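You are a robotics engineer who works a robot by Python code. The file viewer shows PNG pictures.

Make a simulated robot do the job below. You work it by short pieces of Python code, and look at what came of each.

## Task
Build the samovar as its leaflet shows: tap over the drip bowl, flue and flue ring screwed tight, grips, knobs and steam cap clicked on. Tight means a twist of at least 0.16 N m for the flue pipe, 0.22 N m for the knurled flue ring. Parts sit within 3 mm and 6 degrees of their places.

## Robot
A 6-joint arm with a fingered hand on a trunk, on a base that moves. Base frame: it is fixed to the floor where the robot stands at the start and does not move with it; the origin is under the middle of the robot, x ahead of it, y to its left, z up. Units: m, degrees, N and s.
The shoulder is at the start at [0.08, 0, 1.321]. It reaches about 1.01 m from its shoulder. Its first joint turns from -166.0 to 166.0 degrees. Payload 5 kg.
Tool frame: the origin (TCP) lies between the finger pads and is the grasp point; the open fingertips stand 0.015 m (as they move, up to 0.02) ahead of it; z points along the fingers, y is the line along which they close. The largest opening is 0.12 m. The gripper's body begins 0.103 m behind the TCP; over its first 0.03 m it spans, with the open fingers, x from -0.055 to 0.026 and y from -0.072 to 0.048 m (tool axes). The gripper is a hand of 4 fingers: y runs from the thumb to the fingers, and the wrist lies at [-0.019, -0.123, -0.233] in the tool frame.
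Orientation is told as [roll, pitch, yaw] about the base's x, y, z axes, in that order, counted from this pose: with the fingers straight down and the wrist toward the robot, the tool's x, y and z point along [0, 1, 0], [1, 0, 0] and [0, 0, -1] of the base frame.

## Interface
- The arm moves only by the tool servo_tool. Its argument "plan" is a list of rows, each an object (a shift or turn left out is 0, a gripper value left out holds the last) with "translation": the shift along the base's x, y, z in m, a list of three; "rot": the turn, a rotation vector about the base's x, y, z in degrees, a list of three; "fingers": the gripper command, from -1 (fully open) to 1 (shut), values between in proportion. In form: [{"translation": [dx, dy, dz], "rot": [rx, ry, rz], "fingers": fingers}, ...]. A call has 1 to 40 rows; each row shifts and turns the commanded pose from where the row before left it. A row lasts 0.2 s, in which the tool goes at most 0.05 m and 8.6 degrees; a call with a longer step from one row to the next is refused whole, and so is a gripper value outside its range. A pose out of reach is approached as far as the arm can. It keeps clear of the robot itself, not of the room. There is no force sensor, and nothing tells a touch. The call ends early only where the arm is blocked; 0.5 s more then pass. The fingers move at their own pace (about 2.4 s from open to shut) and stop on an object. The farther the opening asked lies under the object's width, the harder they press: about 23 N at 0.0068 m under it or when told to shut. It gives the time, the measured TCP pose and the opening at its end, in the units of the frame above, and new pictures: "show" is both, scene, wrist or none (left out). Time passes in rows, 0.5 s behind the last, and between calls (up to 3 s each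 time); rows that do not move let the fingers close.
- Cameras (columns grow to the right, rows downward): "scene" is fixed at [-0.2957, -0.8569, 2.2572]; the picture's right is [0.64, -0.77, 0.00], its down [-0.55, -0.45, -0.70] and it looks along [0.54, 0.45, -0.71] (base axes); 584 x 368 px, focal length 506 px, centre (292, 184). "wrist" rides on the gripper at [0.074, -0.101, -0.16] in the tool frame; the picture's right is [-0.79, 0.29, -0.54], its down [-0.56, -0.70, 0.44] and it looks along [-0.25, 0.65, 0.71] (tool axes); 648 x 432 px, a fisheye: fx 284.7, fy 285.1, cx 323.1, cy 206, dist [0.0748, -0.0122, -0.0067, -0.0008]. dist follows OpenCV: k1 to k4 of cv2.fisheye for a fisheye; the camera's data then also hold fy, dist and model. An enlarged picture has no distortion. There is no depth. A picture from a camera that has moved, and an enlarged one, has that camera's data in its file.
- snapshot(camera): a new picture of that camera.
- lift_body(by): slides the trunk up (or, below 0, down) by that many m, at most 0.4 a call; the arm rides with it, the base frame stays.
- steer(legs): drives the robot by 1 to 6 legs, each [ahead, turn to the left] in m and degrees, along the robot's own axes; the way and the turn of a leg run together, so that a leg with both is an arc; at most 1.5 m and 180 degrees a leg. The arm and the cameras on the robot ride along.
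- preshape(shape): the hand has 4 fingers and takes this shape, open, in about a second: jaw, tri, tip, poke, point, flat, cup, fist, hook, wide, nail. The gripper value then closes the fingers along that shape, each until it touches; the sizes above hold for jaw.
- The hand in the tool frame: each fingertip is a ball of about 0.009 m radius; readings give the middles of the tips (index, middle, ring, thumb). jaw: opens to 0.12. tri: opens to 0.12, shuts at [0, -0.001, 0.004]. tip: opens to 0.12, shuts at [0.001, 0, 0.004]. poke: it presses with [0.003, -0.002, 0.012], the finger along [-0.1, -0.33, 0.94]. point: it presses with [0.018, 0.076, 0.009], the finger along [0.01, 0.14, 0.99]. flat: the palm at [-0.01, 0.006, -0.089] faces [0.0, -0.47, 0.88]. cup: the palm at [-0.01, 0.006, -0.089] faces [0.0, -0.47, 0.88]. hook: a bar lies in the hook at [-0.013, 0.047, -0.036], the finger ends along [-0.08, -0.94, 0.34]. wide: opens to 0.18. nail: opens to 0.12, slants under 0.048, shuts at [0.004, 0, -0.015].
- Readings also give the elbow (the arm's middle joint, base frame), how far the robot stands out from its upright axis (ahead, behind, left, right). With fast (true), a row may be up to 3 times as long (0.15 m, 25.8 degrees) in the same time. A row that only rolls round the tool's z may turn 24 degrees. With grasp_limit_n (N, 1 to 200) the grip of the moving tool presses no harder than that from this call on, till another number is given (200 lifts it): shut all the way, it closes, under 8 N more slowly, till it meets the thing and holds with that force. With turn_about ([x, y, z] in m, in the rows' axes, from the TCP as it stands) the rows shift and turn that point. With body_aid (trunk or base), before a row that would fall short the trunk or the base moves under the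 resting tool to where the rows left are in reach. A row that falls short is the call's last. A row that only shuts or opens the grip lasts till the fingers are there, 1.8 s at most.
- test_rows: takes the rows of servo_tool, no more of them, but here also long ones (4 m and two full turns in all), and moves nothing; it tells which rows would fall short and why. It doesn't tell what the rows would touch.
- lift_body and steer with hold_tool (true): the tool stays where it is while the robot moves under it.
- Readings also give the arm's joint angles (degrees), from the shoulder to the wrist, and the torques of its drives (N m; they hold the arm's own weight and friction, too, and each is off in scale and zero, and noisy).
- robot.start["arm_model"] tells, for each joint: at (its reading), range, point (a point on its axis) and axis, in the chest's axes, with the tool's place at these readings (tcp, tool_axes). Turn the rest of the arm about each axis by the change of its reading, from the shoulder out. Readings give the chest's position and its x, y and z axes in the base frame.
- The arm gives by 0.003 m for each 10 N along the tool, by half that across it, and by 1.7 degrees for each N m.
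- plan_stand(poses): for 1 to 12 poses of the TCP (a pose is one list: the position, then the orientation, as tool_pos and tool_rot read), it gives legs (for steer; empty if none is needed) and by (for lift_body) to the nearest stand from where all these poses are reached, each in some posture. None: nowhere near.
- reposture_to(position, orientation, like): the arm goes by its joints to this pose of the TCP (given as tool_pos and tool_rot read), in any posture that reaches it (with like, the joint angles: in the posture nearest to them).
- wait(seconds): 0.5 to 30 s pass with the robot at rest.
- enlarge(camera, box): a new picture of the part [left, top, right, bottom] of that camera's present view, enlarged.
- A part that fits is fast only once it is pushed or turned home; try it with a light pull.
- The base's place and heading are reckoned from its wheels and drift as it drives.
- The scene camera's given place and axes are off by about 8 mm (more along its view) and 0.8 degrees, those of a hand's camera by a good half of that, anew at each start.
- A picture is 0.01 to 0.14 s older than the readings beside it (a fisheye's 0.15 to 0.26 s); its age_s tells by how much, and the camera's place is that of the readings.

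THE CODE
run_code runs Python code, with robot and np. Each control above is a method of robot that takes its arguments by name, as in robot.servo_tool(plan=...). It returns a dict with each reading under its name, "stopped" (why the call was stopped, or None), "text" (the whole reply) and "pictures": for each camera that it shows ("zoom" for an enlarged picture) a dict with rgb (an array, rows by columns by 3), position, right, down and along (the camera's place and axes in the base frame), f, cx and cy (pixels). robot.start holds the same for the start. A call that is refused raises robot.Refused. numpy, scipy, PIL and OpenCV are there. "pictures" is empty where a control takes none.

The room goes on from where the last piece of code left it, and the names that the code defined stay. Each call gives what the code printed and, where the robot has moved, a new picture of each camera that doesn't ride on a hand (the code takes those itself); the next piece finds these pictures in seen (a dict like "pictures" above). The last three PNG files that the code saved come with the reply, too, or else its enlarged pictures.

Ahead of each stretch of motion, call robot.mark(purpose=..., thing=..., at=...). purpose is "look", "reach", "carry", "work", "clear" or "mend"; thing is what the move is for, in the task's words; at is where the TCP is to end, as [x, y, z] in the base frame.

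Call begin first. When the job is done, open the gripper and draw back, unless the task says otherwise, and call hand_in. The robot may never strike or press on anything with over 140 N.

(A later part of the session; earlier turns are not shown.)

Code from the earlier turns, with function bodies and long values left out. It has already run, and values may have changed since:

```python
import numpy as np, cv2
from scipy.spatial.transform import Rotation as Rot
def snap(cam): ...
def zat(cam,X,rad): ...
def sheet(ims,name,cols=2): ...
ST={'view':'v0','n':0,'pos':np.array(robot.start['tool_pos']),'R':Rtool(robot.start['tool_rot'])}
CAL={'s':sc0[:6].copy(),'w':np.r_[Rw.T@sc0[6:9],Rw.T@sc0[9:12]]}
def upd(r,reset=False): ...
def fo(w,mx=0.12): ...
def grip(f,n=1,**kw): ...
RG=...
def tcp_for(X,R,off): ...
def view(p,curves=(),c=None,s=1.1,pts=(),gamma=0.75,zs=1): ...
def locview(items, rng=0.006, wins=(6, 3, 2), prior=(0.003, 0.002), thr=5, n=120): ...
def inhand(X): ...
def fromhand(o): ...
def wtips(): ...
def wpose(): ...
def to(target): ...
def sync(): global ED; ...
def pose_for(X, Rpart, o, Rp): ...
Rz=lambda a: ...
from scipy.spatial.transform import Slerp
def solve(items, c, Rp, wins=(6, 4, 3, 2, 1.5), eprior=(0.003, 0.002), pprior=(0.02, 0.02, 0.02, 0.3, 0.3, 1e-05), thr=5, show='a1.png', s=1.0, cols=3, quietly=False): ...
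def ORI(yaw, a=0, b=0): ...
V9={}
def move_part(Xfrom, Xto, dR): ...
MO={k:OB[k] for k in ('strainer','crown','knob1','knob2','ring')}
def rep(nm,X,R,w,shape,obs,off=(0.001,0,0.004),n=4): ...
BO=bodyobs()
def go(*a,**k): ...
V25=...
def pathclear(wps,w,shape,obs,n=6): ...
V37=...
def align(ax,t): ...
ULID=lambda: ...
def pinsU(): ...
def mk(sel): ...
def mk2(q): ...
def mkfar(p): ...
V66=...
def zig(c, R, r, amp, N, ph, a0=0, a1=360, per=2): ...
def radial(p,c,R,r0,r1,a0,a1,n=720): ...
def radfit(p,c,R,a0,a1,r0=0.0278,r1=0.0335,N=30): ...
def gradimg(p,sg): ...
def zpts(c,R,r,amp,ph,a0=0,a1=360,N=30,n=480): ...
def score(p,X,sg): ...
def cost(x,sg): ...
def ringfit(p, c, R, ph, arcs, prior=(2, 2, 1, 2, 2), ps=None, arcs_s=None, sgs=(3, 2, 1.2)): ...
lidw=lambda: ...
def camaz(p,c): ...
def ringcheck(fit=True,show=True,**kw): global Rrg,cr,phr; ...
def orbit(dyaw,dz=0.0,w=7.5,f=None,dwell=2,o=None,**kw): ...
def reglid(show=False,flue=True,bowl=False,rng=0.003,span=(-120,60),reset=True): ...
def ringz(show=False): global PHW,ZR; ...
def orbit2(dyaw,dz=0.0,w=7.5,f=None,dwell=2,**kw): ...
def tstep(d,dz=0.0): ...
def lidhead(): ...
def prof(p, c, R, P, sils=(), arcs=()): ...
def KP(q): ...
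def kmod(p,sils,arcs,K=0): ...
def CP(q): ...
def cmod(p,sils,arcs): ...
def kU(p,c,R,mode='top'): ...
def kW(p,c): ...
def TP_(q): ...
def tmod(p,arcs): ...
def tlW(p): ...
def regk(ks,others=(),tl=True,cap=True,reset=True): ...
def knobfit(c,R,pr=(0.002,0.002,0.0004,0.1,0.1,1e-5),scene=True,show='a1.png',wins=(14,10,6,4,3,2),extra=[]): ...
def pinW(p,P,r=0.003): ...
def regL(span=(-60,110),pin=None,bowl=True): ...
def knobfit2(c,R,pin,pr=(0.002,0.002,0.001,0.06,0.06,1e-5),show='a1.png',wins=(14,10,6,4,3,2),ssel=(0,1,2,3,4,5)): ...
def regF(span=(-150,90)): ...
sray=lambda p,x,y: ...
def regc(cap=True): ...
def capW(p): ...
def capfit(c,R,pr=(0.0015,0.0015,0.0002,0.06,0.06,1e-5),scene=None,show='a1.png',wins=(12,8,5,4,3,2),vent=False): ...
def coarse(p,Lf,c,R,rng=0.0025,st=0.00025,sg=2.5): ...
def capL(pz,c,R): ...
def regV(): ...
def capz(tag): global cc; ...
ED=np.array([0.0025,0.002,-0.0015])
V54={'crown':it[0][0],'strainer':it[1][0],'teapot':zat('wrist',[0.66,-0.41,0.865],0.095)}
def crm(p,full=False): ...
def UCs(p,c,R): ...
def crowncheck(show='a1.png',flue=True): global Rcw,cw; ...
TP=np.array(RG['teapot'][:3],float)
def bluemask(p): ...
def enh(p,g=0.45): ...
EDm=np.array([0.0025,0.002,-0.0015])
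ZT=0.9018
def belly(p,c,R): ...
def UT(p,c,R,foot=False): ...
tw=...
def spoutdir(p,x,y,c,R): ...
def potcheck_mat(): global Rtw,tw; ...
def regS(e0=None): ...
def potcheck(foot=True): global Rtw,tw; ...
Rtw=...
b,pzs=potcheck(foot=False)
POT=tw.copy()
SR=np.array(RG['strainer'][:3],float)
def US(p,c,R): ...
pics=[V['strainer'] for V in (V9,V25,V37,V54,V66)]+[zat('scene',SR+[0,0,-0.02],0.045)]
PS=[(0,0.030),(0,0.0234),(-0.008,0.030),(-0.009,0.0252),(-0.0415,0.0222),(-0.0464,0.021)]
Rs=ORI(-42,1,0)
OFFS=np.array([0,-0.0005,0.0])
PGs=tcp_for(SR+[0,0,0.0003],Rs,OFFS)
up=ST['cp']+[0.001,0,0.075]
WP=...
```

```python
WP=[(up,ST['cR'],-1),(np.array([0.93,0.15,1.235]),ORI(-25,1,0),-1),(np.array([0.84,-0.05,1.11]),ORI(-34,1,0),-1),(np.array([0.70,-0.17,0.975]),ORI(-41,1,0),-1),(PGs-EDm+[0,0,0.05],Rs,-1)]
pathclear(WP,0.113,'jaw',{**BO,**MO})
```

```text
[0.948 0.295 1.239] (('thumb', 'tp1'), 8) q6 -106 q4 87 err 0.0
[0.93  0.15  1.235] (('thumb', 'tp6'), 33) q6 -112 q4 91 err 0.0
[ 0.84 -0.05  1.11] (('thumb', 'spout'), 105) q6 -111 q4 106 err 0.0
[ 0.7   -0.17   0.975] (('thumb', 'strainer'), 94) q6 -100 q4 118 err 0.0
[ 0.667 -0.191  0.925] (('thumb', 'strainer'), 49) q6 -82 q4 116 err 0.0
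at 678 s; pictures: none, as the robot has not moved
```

```python
robot.mark(purpose='clear',thing='teapot',at=[0.950,0.299,1.239])
r=grip(-1,n=2)
print([round((np.hypot(*(t-POT)[:2])-0.0485-0.009)*1e3,1) for t in wtips()])
assert r['opening']>0.11 if 'opening' in r else True
r=go((up,ST['cR'],-1,0.02),dwell=0)
robot.mark(purpose='reach',thing='strainer',at=[float(x) for x in PGs])
r=go(*WP[1:],v=0.045,dwell=0)
upd(robot.preshape(shape='tri'))
pzs=zat('scene',POT+[0,0,-0.045],0.085)
t2,R2=solve([(pzs,UT(pzs,POT,np.eye(3)),[])],POT,np.eye(3),wins=(6,3,2),pprior=(0.003,0.003,0.0005,0.01,0.01,1e-5),thr=3,show='a2.png',s=1.0,cols=1)
print(t2-POT)
CAL[ST['view']]=np.r_[0.002,0.002,-0.003,0,0,0]
it=regk([],others=('strainer',),tl=True,cap=False);sync()
sheet([view(p,c,s=0.9) for p,c in it]+[view(snap('wrist'),s=1.0)],'a1.png',cols=3)
```

```text
[v1174] t=679.5 pos [0.9483, 0.2944, 1.1652] rot [-2.9, -2.1, -15.7] open 0.1153 | dev mm [ 0.9 -0.7  1.7] deg [-0.2 -0.2 -0.3] | q [0.3, 43.6, 0.0, 86.9, -26.2, -98.9, 27.6] tq [-0.89, 24.64, -1.1, 10.06, -0.6, 1.42, 0.02]  
[np.float64(11.3), np.float64(10.1), np.float64(19.4), np.float64(13.9)]
[v1175] t=681.1 pos [0.9485, 0.2942, 1.2406] rot [-2.8, -2.1, -15.8] open 0.1153 | dev mm [ 0.1 -0.9  2.1] deg [-0.1 -0.2 -0.4] | q [0.3, 50.3, 0.0, 88.1, -27.0, -106.0, 24.0] tq [-0.2, 26.12, -1.21, 9.69, -0.44, 1.42, 0.02]  
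[v1176] t=685.0 pos [0.6669, -0.1918, 0.9284] rot [0.1, -1.1, -41.8] open 0.1153 | dev mm [-0.  -1.2  3.7] deg [ 0.  -0.1  0.2] | q [60.3, -3.5, 0.0, 115.9, -3.8, -74.5, 5.9] tq [-0.12, 9.18, -1.7, 12.04, 0.08, 1.47, -0.03]  
[v1177] t=685.9 pos [0.6668, -0.1917, 0.9285] rot [0.2, -1.1, -42.3] open 0.1143 | dev mm [-0.1 -1.1  3.8] deg [ 0.1 -0.2 -0.3] | q [60.1, -3.5, 0.0, 115.9, -4.4, -74.6, 6.7] tq [-0.45, 9.52, -1.51, 12.49, 0.09, 1.67, 0.09]  
c [0.9484 0.2922 1.2053] tilt [-0.12  0.11] hd -0.0 +- [0.5 0.5 0.5] [0.13 0.14 0.  ] | e [ 1.2  4.9 -2.9] [0.03 0.06 0.11] [80, 80, 38, 40]
[-0.0006  0.0001  0.0001]
view v1177 mm [ 2.5  1.5 -3. ] deg [-0.09 -0.    0.1 ] +- [0.1 0.1 0.3] [4, 0, 5, 13, 7, 11, 7, 0, 8, 112, 96]
ED [ 1.4  1.1 -2.2]
at 686 s; pictures: scene, a2.png, a1.png
```

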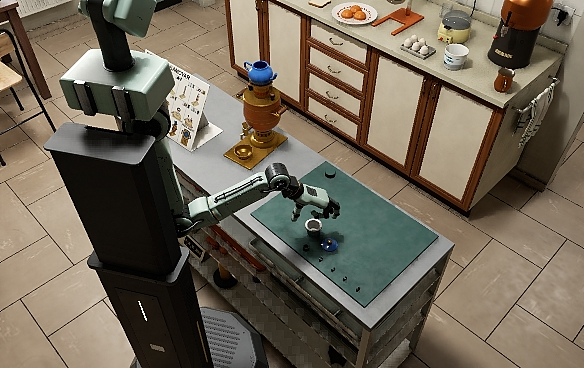

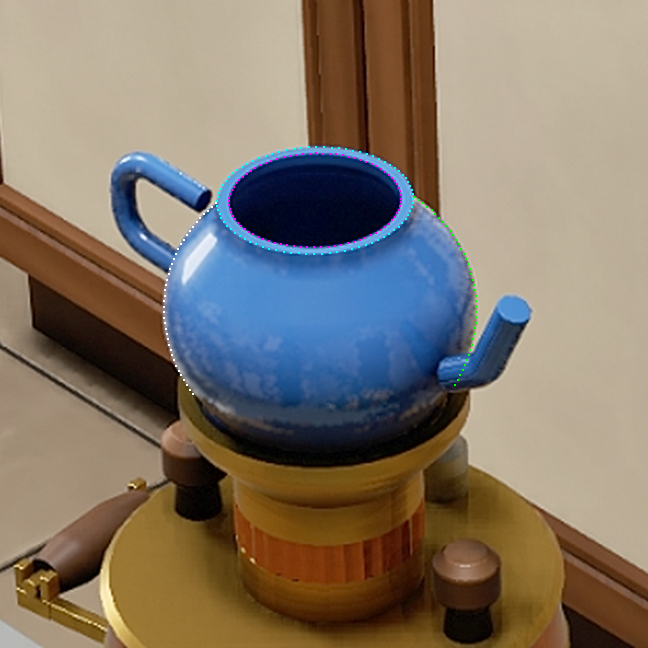

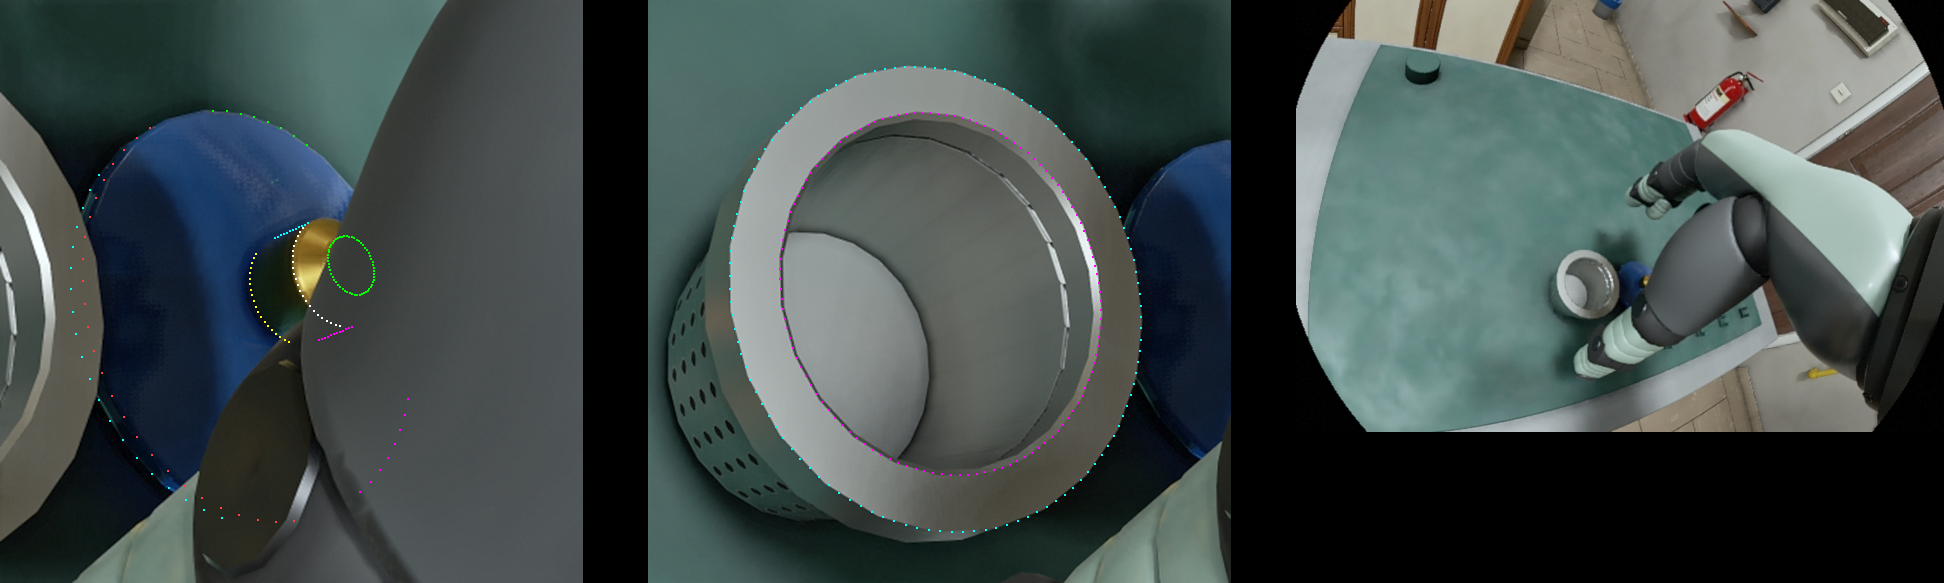

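```python
Pg=to(PGs)+[0,0,-0.0006];print(Pg-ST['cp'])
r=go((Pg+[0,0,0.018],Rs,fo(0.078),0.012),(Pg,Rs,fo(0.074),0.008),dwell=3)
CAL[ST['view']]=np.r_[0.0022,0.0016,-0.003,0,0,0]
p=zat('wrist',SR+[0,0,-0.015],0.05);it=[(p,[SR+u for u in US(p,SR,np.eye(3))])]
locview(it,rng=0.003);sync()
print([inhand(t).round(4) for t in wtips()]);print('in hand',inhand(SR))
print('gaps',[round((np.hypot(*(t-SR)[:2])-0.030-0.009)*1e3,1) for t in wtips()],[round(t[2]-SR[2],4) for t in wtips()])
sheet([view(p,c,s=1.0) for p,c in it]+[view(zat('scene',SR+[0,0,-0.0],0.07),s=1.0)],'a1.png',cols=3)
```

```text
[ 0.001   0.0009 -0.0499]
[v1178] t=688.1 pos [0.6687, -0.1916, 0.877] rot [0.2, -1.1, -42.3] open 0.0736 | dev mm [ 0.8 -1.9  2.2] deg [ 0.1 -0.2 -0.3] | q [59.8, -4.8, 0.0, 108.9, -4.8, -66.2, 7.7] tq [-0.39, 8.24, -0.19, 12.28, 0.07, 1.52, 0.08]  
view v1178 mm [ 1.6  1.5 -4.4] deg [-0.02  0.   -0.  ] +- [0.1 0.2 0.3] [8, 0, 2, 1, 40, 45, 15, 19]
ED [ 1.9  1.3 -1.5]
[array([0.0101, 0.0458, 0.0047]), array([-0.0116,  0.0456,  0.0041]), array([-0.0332, -0.0088, -0.0648]), array([-0.0005, -0.0466,  0.0041])]
in hand [-0.0005 -0.0006  0.0003]
gaps [np.float64(8.7), np.float64(8.6), np.float64(-4.6), np.float64(6.9)] [np.float64(-0.0034), np.float64(-0.0028), np.float64(0.0648), np.float64(-0.0047)]
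at 688 s; pictures: scene, a1.png
```

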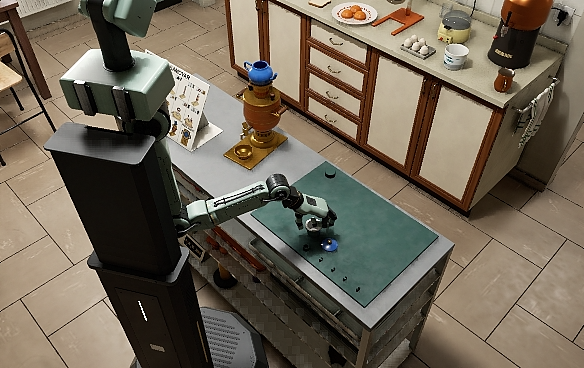

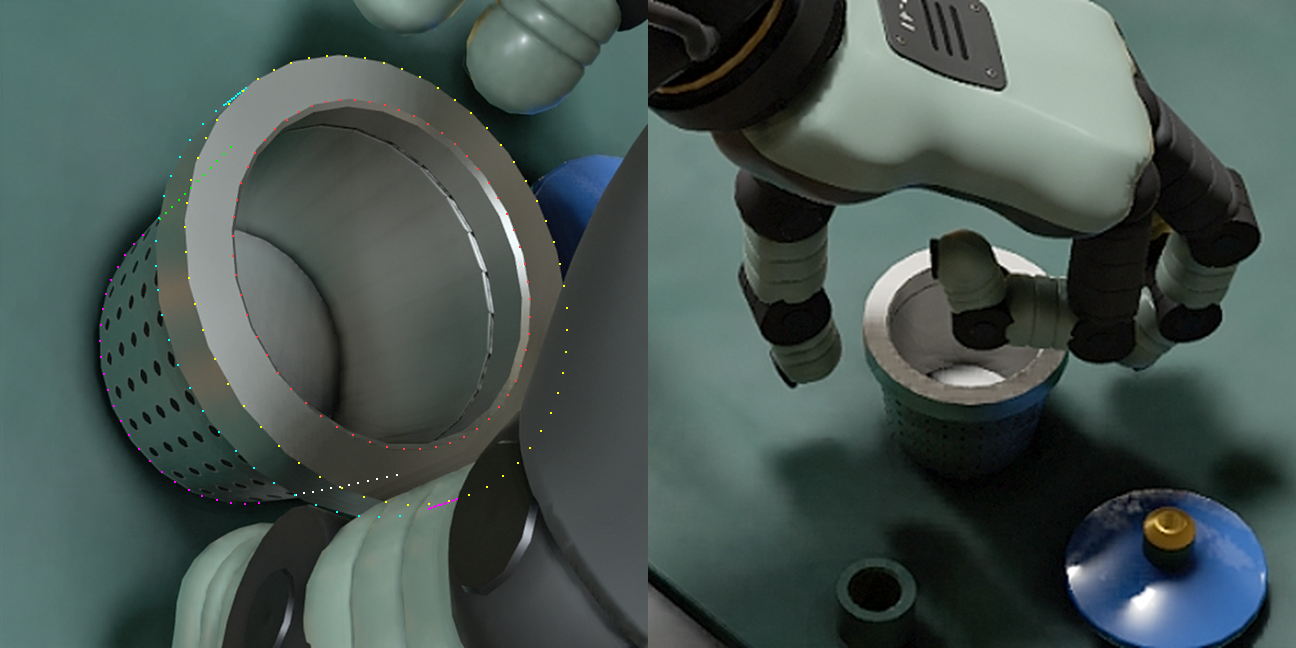

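```python
d=Rs@np.array([0,-0.0008,0])+[0,0,-0.0005]
r=go((ST['cp']+d,Rs,fo(0.066),0.005),dwell=0)
r=grip(1,grasp_limit_n=6)
r=grip(1,n=2,grasp_limit_n=10)
CAL[ST['view']]=np.r_[0.0018,0.0015,-0.004,0,0,0]
pz=zat('wrist',SR+[0,0,-0.015],0.05);pzs=zat('scene',SR+[0,0,-0.015],0.06)
sw,Rsw=solve([(pz,US(pz,SR,np.eye(3)),[]),(pzs,US(pzs,SR,np.eye(3)),[])],SR,np.eye(3),wins=(10,6,4,3,2),eprior=(0.001,0.002),pprior=(0.002,0.002,0.0005,0.02,0.02,1e-5),thr=3,show='a1.png',s=1.0)
print(sw-SR,np.degrees(Rsw[:2,2]),inhand(sw));print([inhand(t).round(4) for t in wtips()])
print('gaps',[round((np.hypot(*(t-sw)[:2])-0.030-0.009)*1e3,1) for t in wtips()],[round(t[2]-sw[2],4) for t in wtips()])
```

```text
[v1179] t=689.3 pos [0.6678, -0.1898, 0.8779] rot [0.2, -1.1, -42.3] open 0.0659 | dev mm [ 0.5 -0.6  3.6] deg [ 0.1 -0.2 -0.3] | q [59.7, -5.0, 0.0, 109.0, -4.8, -66.2, 7.7] tq [-0.62, 9.41, -0.88, 11.75, -0.03, 1.45, 0.01]  
[v1180] t=690.4 pos [0.6679, -0.1899, 0.8777] rot [0.2, -1.1, -42.3] open 0.0543 | dev mm [ 0.6 -0.7  3.4] deg [ 0.1 -0.2 -0.3] | q [59.7, -4.9, 0.0, 108.9, -4.8, -66.2, 7.7] tq [-0.27, 8.22, -1.01, 12.34, 0.08, 1.71, 0.03]  
[v1181] t=691.3 pos [0.6679, -0.19, 0.8774] rot [0.2, -1.1, -42.3] open 0.0519 | dev mm [ 0.6 -0.8  3.1] deg [ 0.1 -0.2 -0.3] | q [59.7, -4.9, 0.0, 108.9, -4.8, -66.1, 7.7] tq [-0.34, 8.8, -0.55, 11.42, 0.12, 1.67, 0.13]  
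c [ 0.6688 -0.188   0.8725] tilt [0.47 0.67] hd 0.0 +- [0.3 0.2 0.4] [0.12 0.13 0.  ] | e [ 0.7  5.  -0.9] [-0.09 -0.   -0.  ] [12, 0, 1, 0, 25, 54, 15, 22, 12, 0, 10, 9, 50, 49, 25, 23]
[-0.0002  0.0003 -0.0005] [ 0.6718 -0.4676] [-0.0019  0.0014  0.0032]
[array([0.0116, 0.0335, 0.0049]), array([-0.0104,  0.035 ,  0.0036]), array([-0.0333, -0.0069, -0.075 ]), array([-0.0001, -0.0369,  0.0032])]
gaps [np.float64(-4.2), np.float64(-4.4), np.float64(-6.0), np.float64(-0.6)] [np.float64(-0.001), np.float64(0.0003), np.float64(0.078), np.float64(-0.0009)]
at 691 s; pictures: scene, a1.png
```

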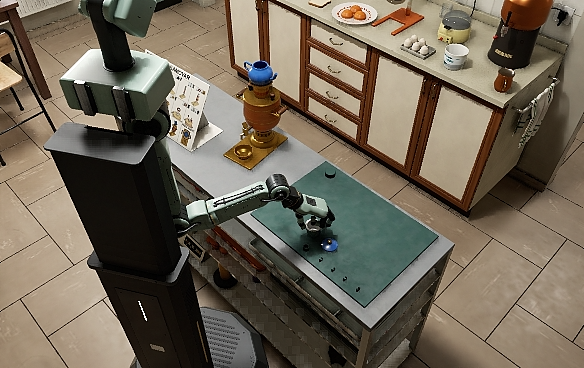

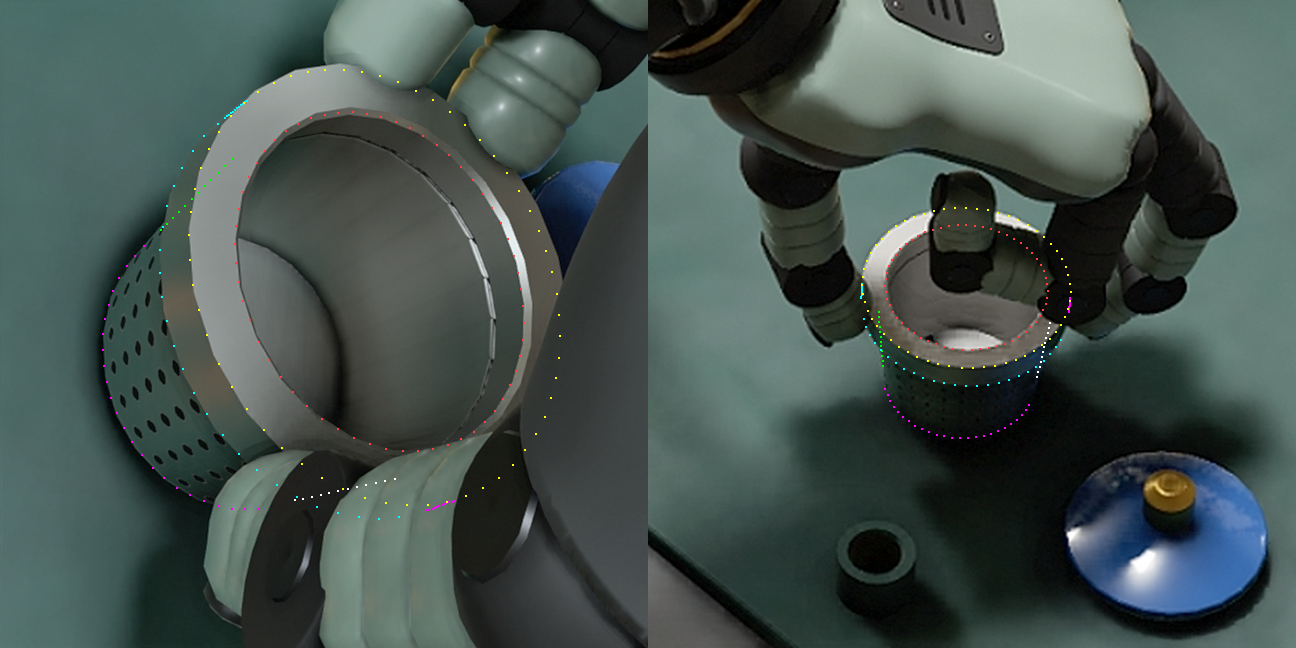

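```python
CAL[ST['view']]=np.r_[0.0018,0.0015,-0.004,0,0,0]
it=[(pz,[sw+u for u in US(pz,sw,np.eye(3))])]
sw=SR+[-0.0002,0.0003,0];it=[(pz,[sw+u for u in US(pz,sw,np.eye(3))])]
locview(it,rng=0.003);sync()
print(inhand(sw));print('gaps',[round((np.hypot(*(t-sw)[:2])-0.030-0.009)*1e3,1) for t in wtips()],[round(t[2]-sw[2],4) for t in wtips()])
sheet([view(pz,it[0][1],s=1.3),view(zat('wrist',wtips()[1],0.03),pts=list(wtips()),s=1.3)],'a1.png')
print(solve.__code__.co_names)
```

```text
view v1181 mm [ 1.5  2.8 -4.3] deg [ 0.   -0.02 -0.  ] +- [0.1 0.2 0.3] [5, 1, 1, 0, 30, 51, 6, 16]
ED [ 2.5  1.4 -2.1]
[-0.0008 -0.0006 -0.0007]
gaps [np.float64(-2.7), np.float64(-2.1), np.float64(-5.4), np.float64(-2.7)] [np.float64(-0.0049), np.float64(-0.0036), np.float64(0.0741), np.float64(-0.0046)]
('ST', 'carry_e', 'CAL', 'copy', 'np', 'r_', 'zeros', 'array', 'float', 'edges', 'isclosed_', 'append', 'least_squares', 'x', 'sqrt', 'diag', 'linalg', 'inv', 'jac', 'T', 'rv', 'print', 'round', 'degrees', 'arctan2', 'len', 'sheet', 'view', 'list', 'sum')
at 691 s; pictures: a1.png
```

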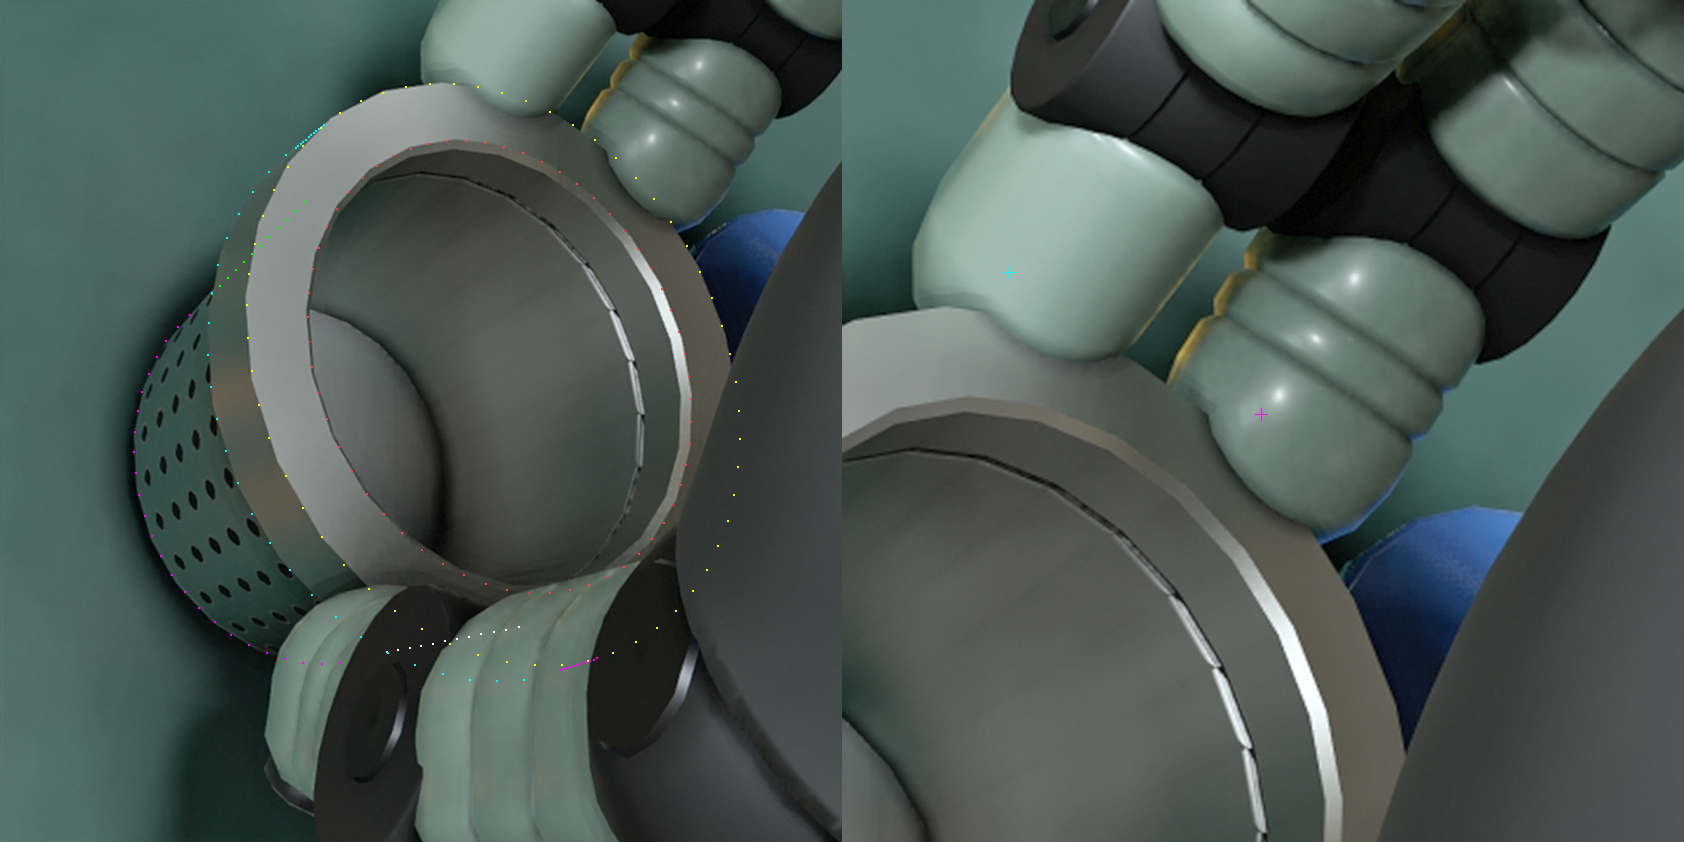

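```python
Rsw=np.eye(3);oS=inhand(sw);RSh=wpose()[1].T@Rsw
robot.mark(purpose='carry',thing='strainer',at=[0.949,0.292,1.213])
r=go((ST['cp']+[0,0,0.022],Rs,None,0.012),dwell=2)
CAL[ST['view']]=np.r_[0.0015,0.0025,-0.004,0,0,0]
sw=fromhand(oS);Rsw=wpose()[1]@RSh
pz=zat('wrist',sw+[0,0,-0.015],0.05);pzs=zat('scene',sw+[0,0,-0.015],0.06)
sheet([view(p,[sw+Rsw@u for u in US(p,sw,Rsw)],s=1.2) for p in (pz,pzs)],'a1.png')
```

```text
[v1182] t=692.7 pos [0.6677, -0.1884, 0.8986] rot [0.2, -1.1, -42.3] open 0.0519 | dev mm [0.4 0.8 2.3] deg [ 0.1 -0.2 -0.3] | q [59.6, -4.5, 0.0, 112.0, -4.8, -69.7, 7.5] tq [-0.34, 9.78, -1.28, 11.64, 0.12, 1.65, 0.04]  
Traceback (most recent call last):
  File "code314", line 7, in <module>
    sheet([view(p,[sw+Rsw@u for u in US(p,sw,Rsw)],s=1.2) for p in (pz,pzs)],'a1.png')
                      ~~~^~
ValueError: matmul: Input operand 1 has a mismatch in its core dimension 0, with gufunc signature (n?,k),(k,m?)->(n?,m?) (size 12 is different from 3)
at 693 s; pictures: scene, 1959_zoom.png, 1960_zoom.png
```

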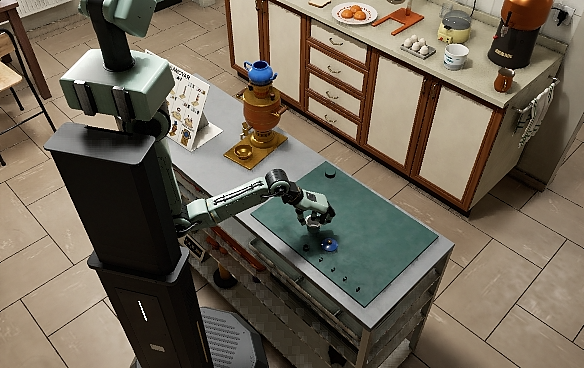

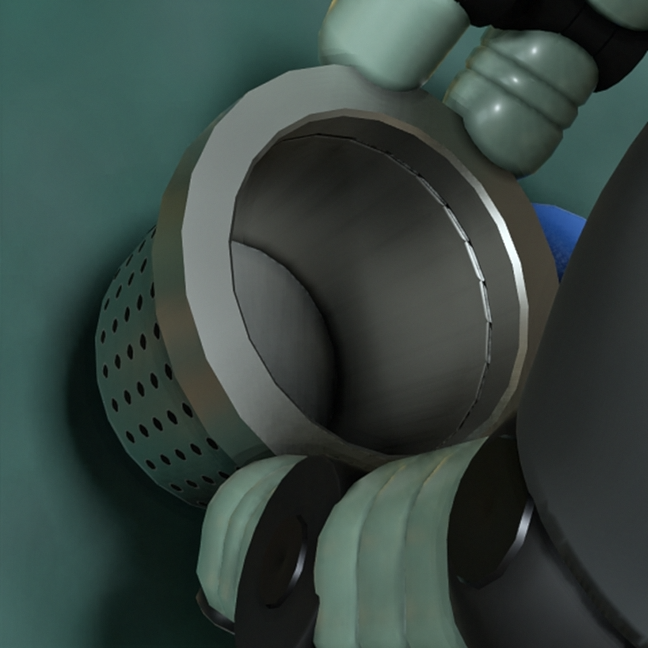

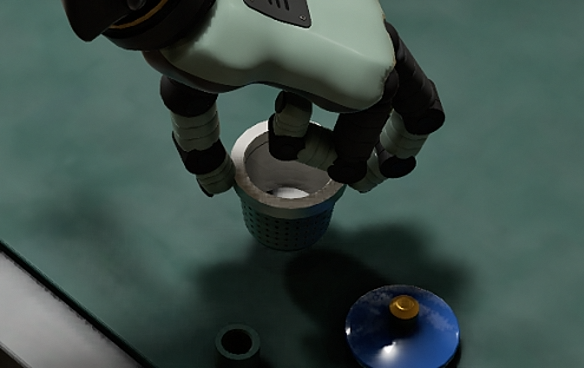

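```python
sync();dED=np.array([0.0017,0.0048,-0.0012])-ED
HS=0.0464
for turn in (0,10,20):
    Pf,Rf=pose_for(POT+[0,0,HS+0.007],Rz(turn),oS,RSh);Pf=Pf-dED
    sl=Slerp([0,1],Rot.from_matrix([ST['cR'],Rf]))
    WP=[(ST['cp']+[0.03,0.01,0.09],sl(0.1).as_matrix(),None),(np.array([0.85,-0.04,1.14]),sl(0.5).as_matrix(),None),(np.array([0.935,0.13,1.255]),sl(0.9).as_matrix(),None),(Pf+[0,-0.035,0.012],Rf,None),(Pf,Rf,None,0.012)]
    print(turn);pathclear(WP,0.055,'tri',BO)
```

```text
ED [ 3.3  1.8 -2.7]
0
[ 0.697 -0.179  0.986] (('cam', 'f-1-1110'), 331) q6 -85 q4 114 err 0.0
[ 0.85 -0.04  1.14] (('cam', 'spout'), 173) q6 -108 q4 114 err 0.0
[0.935 0.13  1.255] (('thumb', 'spout'), 72) q6 -115 q4 96 err 0.0027
[0.948 0.253 1.271] (('thumb', 'tp6'), 49) q6 -115 q4 83 err 0.0031
[0.948 0.288 1.259] (('thumb', 'tp6'), 38) q6 -115 q4 79 err 0.0
10
[ 0.697 -0.179  0.986] (('cam', 'f-1-1110'), 333) q6 -85 q4 114 err 0.0
[ 0.85 -0.04  1.14] (('cam', 'spout'), 182) q6 -107 q4 115 err 0.0
[0.935 0.13  1.255] (('thumb', 'spout'), 77) q6 -114 q4 99 err 0.0
[0.948 0.253 1.271] (('thumb', 'tp6'), 51) q6 -114 q4 87 err 0.0
[0.948 0.288 1.259] (('thumb', 'tp6'), 38) q6 -113 q4 84 err 0.0
20
[ 0.697 -0.179  0.986] (('cam', 'f-1-1110'), 335) q6 -85 q4 114 err 0.0
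[ 0.85 -0.04  1.14] (('cam', 'spout'), 191) q6 -106 q4 115 err 0.0
[0.935 0.13  1.255] (('thumb', 'spout'), 81) q6 -113 q4 101 err 0.0
[0.948 0.253 1.271] (('thumb', 'tp6'), 51) q6 -113 q4 91 err 0.0
[0.948 0.288 1.259] (('index', 'tp6'), 38) q6 -111 q4 88 err 0.0
at 693 s; pictures: none, as the robot has not moved
```

```python
r=go(*WP,v=0.04,dwell=3)
def regP():
    CAL[ST['view']]=np.r_[0.0012,0.005,-0.0035,0,0,0]
    fixed=regS(CAL[ST['view']])
    pp=zat('wrist',POT+[0,0,-0.03],0.06);fixed.append((pp,[POT+u for u in UT(pp,POT,np.eye(3))]))
    return fixed
def strcheck(basket=True):
    global sw,Rsw
    fixed=regP()
    sw=fromhand(oS);Rsw=wpose()[1]@RSh
    pz=zat('wrist',sw+[0,0,-0.02],0.05);pzs=zat('scene',sw+[0,0,-0.03],0.06)
    f=(lambda p:US(p,sw,Rsw)) if basket else (lambda p:prof(p,sw,Rsw,PS,[(0,2)],[(0,0,359),(1,0,359),(2,-75,75)]))
    sw,Rsw=solve([(pz,f(pz),[]),(pzs,f(pzs),[])]+[(p,[],c) for p,c in fixed],sw,Rsw,wins=(12,8,5,3,2),eprior=(0.002,0.002),pprior=(0.002,0.002,0.002,0.03,0.03,1e-5),thr=3,show='a1.png',s=0.9,cols=3,quietly=True)
    b=sw-Rsw[:,2]*HS;print('bottom-rim',((b-POT)*1e3).round(1),'top-rim',((sw-POT)*1e3).round(1),'tilt',np.degrees(Rsw[:2,2]).round(2),'in hand',inhand(sw),'ED',((wpose()[0]-ST['cp'])*1e3).round(1));return b
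b=strcheck()
```

```text
[v1183] t=698.0 pos [0.9494, 0.2875, 1.2609] rot [-0.1, -1.1, -22.2] open 0.0518 | dev mm [ 1.3 -0.4  1.7] deg [-0.2 -0.2 -0.2] | q [0.9, 52.7, 0.0, 87.5, -28.1, -109.3, 29.1] tq [-0.05, 25.38, -0.21, 9.37, -0.44, 1.55, -0.05]  
bottom-rim [ 0.6 -0.3  6.6] top-rim [ 1.  -0.2 53. ] tilt [0.45 0.12] in hand [-0.0007 -0.0003 -0.0005] ED [ 2.4  4.7 -1.5]
at 698 s; pictures: scene, a1.png
```

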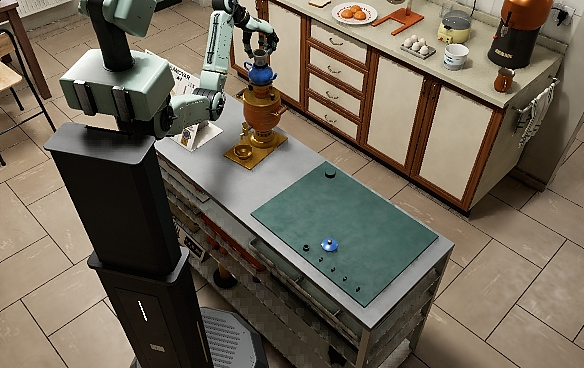

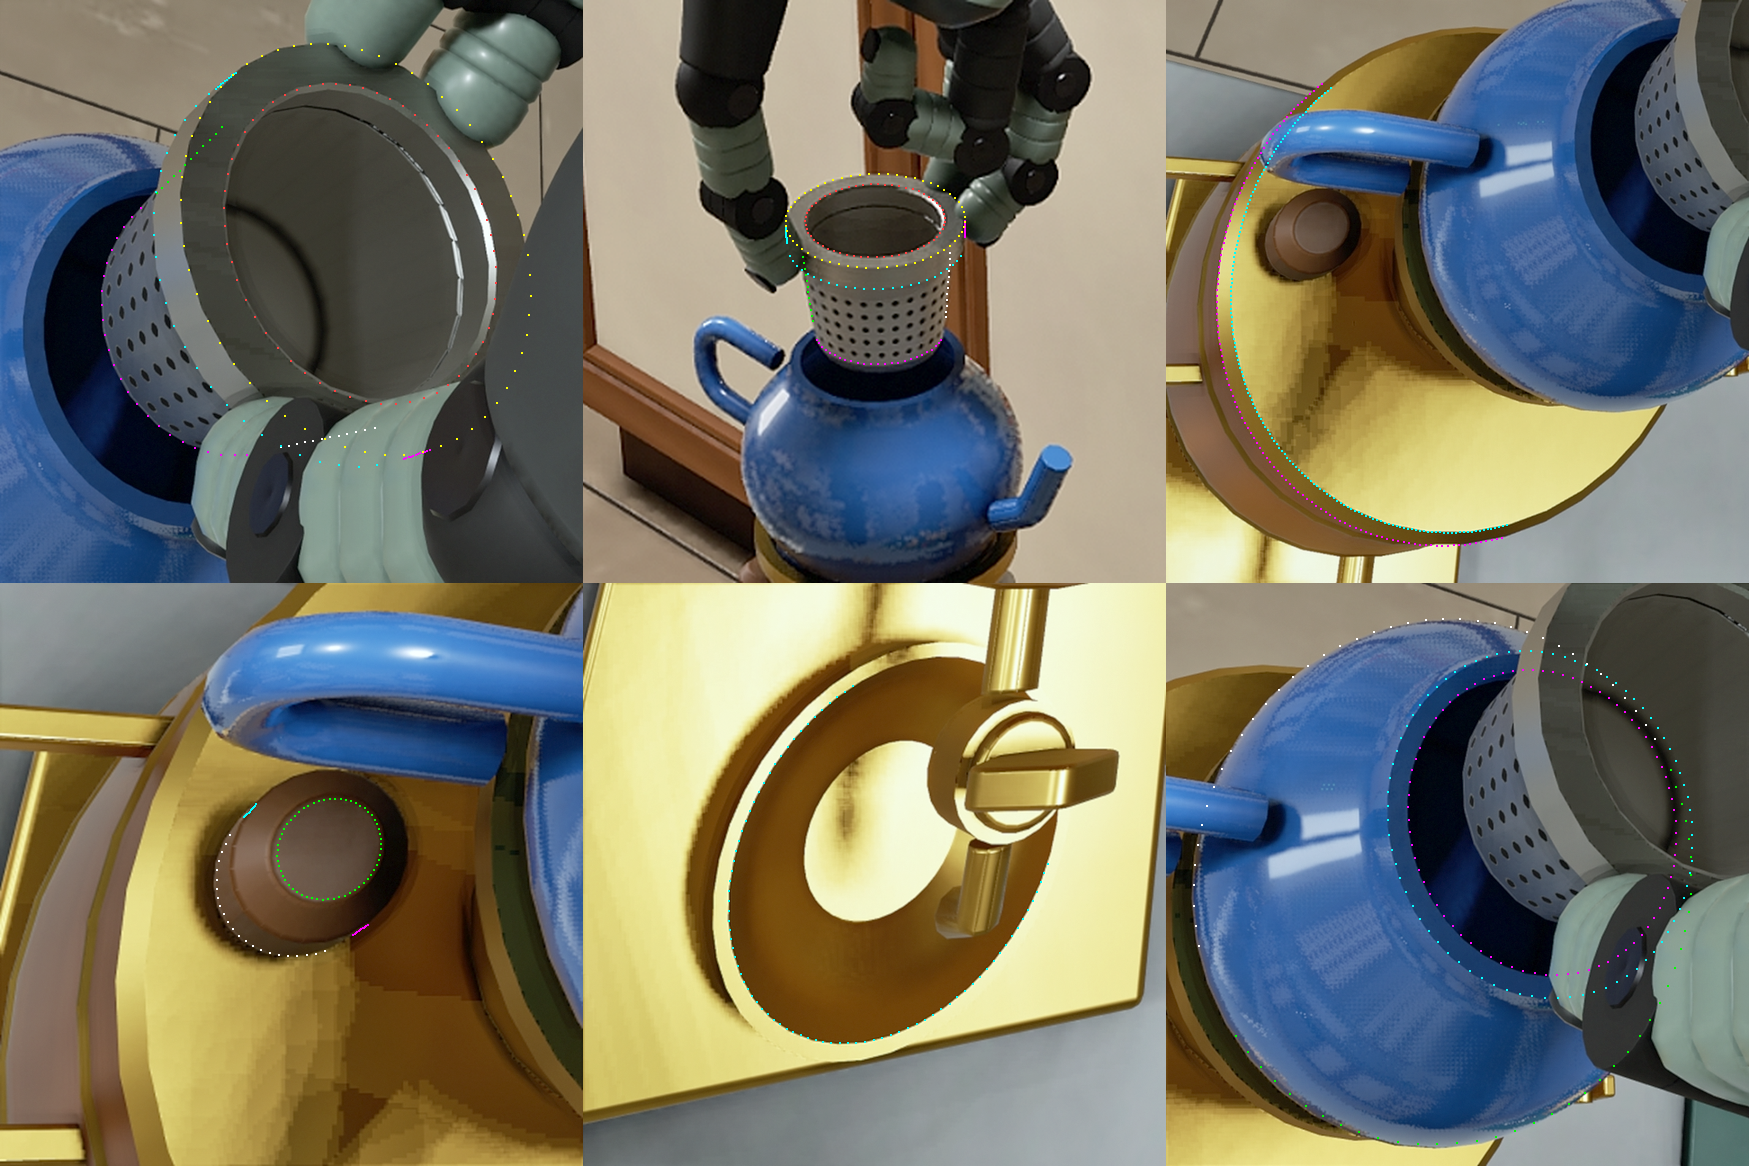

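```python
oS=inhand(sw);RSh=wpose()[1].T@Rsw
P1,R1=move_part(sw,POT+[0,0,0.013],align(Rsw[:,2],np.array([0,0,1.])))
r=go((P1+[0,0,0.034],R1,None,0.008),(P1,R1,None,0.008),dwell=3)
b=strcheck(basket=False)
```

```text
[v1184] t=700.3 pos [0.9478, 0.2876, 1.2227] rot [0.3, -1.3, -22.2] open 0.0518 | dev mm [ 0.7 -0.5  3.5] deg [ 0.  -0.1 -0.2] | q [0.9, 48.6, 0.0, 88.1, -27.4, -105.9, 31.1] tq [-0.62, 26.0, -1.31, 10.15, -0.56, 1.36, -0.01]  
bottom-rim [  0.1  -0.4 -32.4] top-rim [-0.1 -0.2 14. ] tilt [-0.33  0.23] in hand [-0.0009  0.     -0.    ] ED [ 2.1  4.8 -0. ]
at 700 s; pictures: scene, a1.png
```

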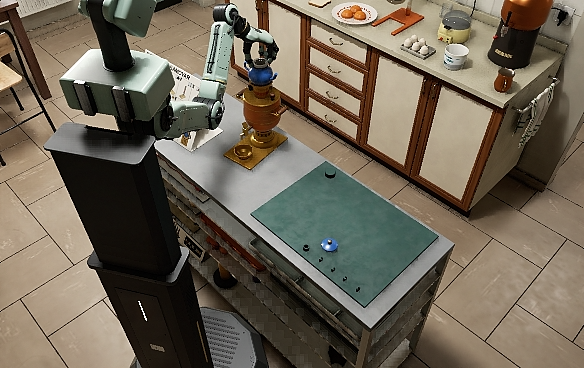

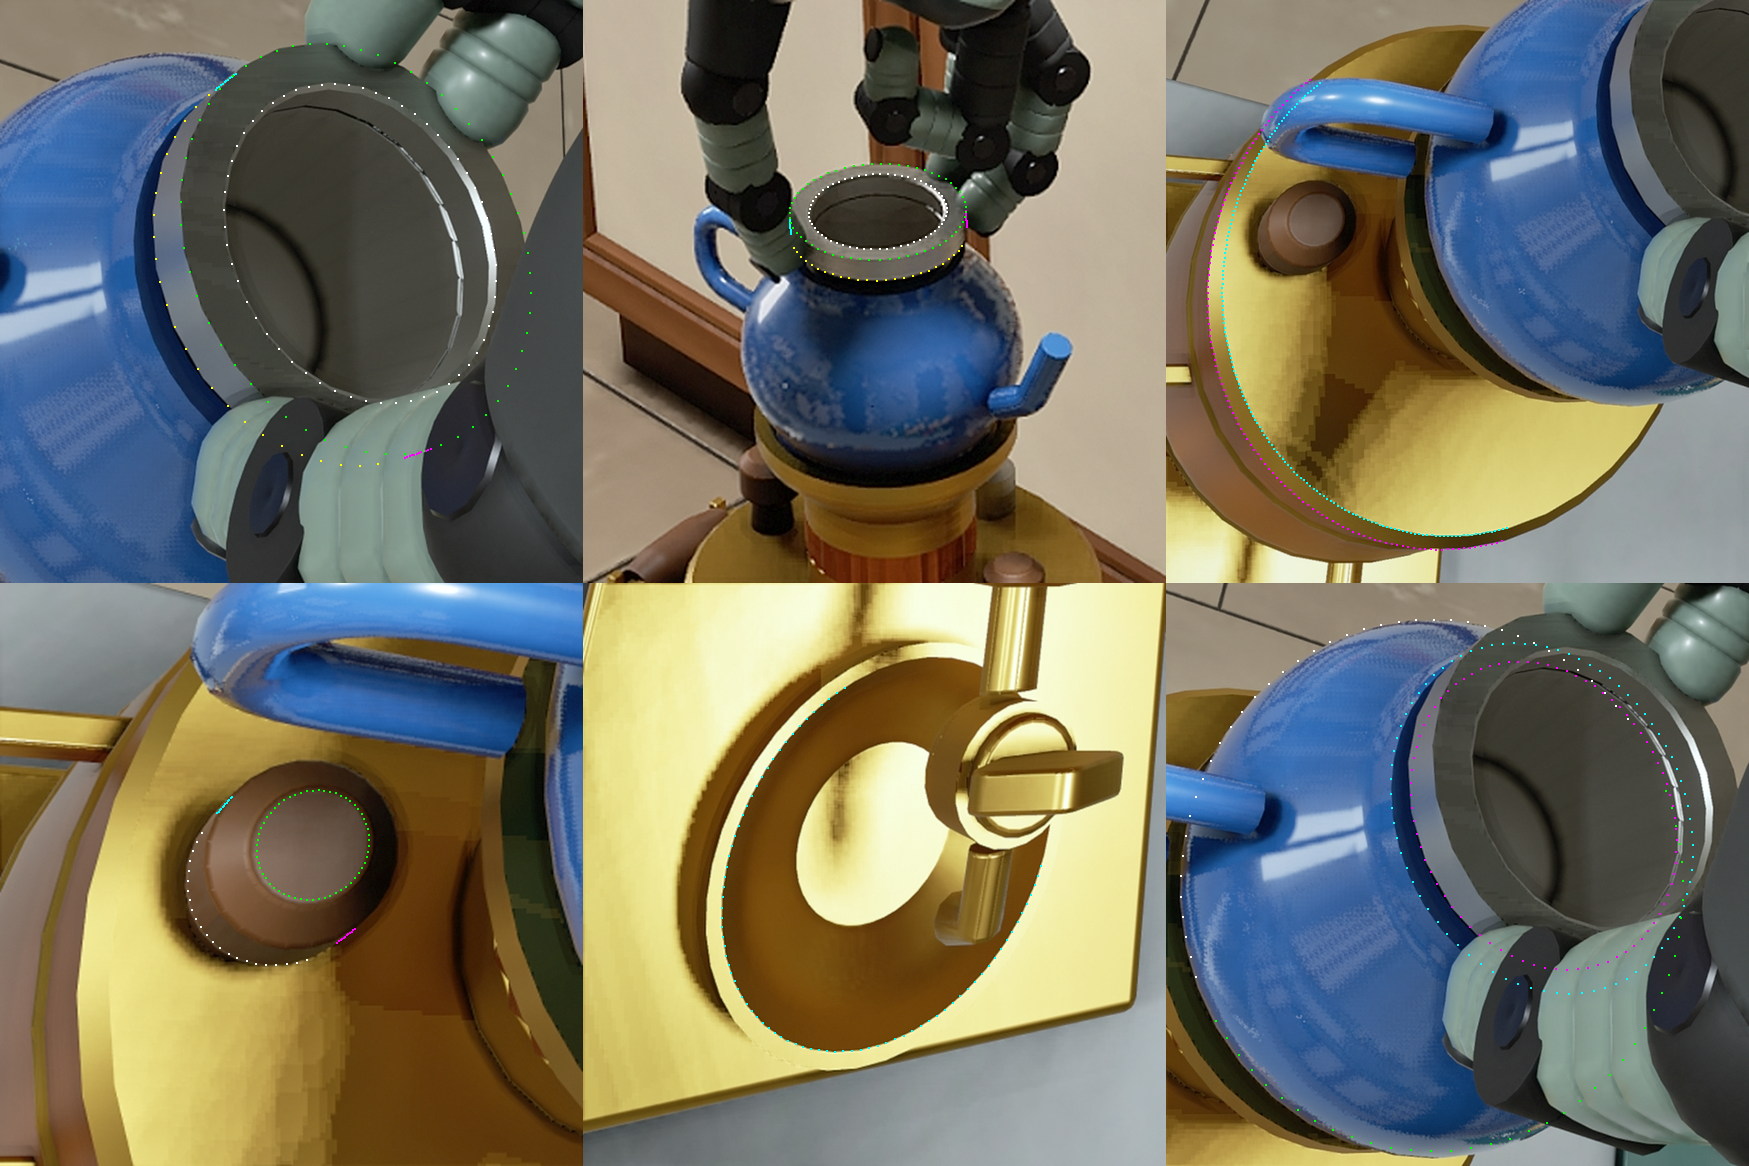

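```python
r=go((ST['cp']+[0,0.0002,-0.0068],ST['cR'],None,0.003),dwell=3)
b=strcheck(basket=False)
```

```text
[v1185] t=702.0 pos [0.9471, 0.2889, 1.2158] rot [0.3, -1.3, -22.2] open 0.0518 | dev mm [-0.   0.6  3.4] deg [ 0.  -0.1 -0.2] | q [0.9, 48.0, 0.0, 88.1, -27.3, -105.3, 31.5] tq [-0.39, 24.11, -0.82, 8.17, -0.44, 1.19, 0.03]  
bottom-rim [ -0.5  -0.1 -38.3] top-rim [-0.5 -0.   8.1] tilt [0.01 0.16] in hand [-0.0009  0.0002 -0.0003] ED [1.6 4.8 0.6]
at 702 s; pictures: scene, a1.png
```

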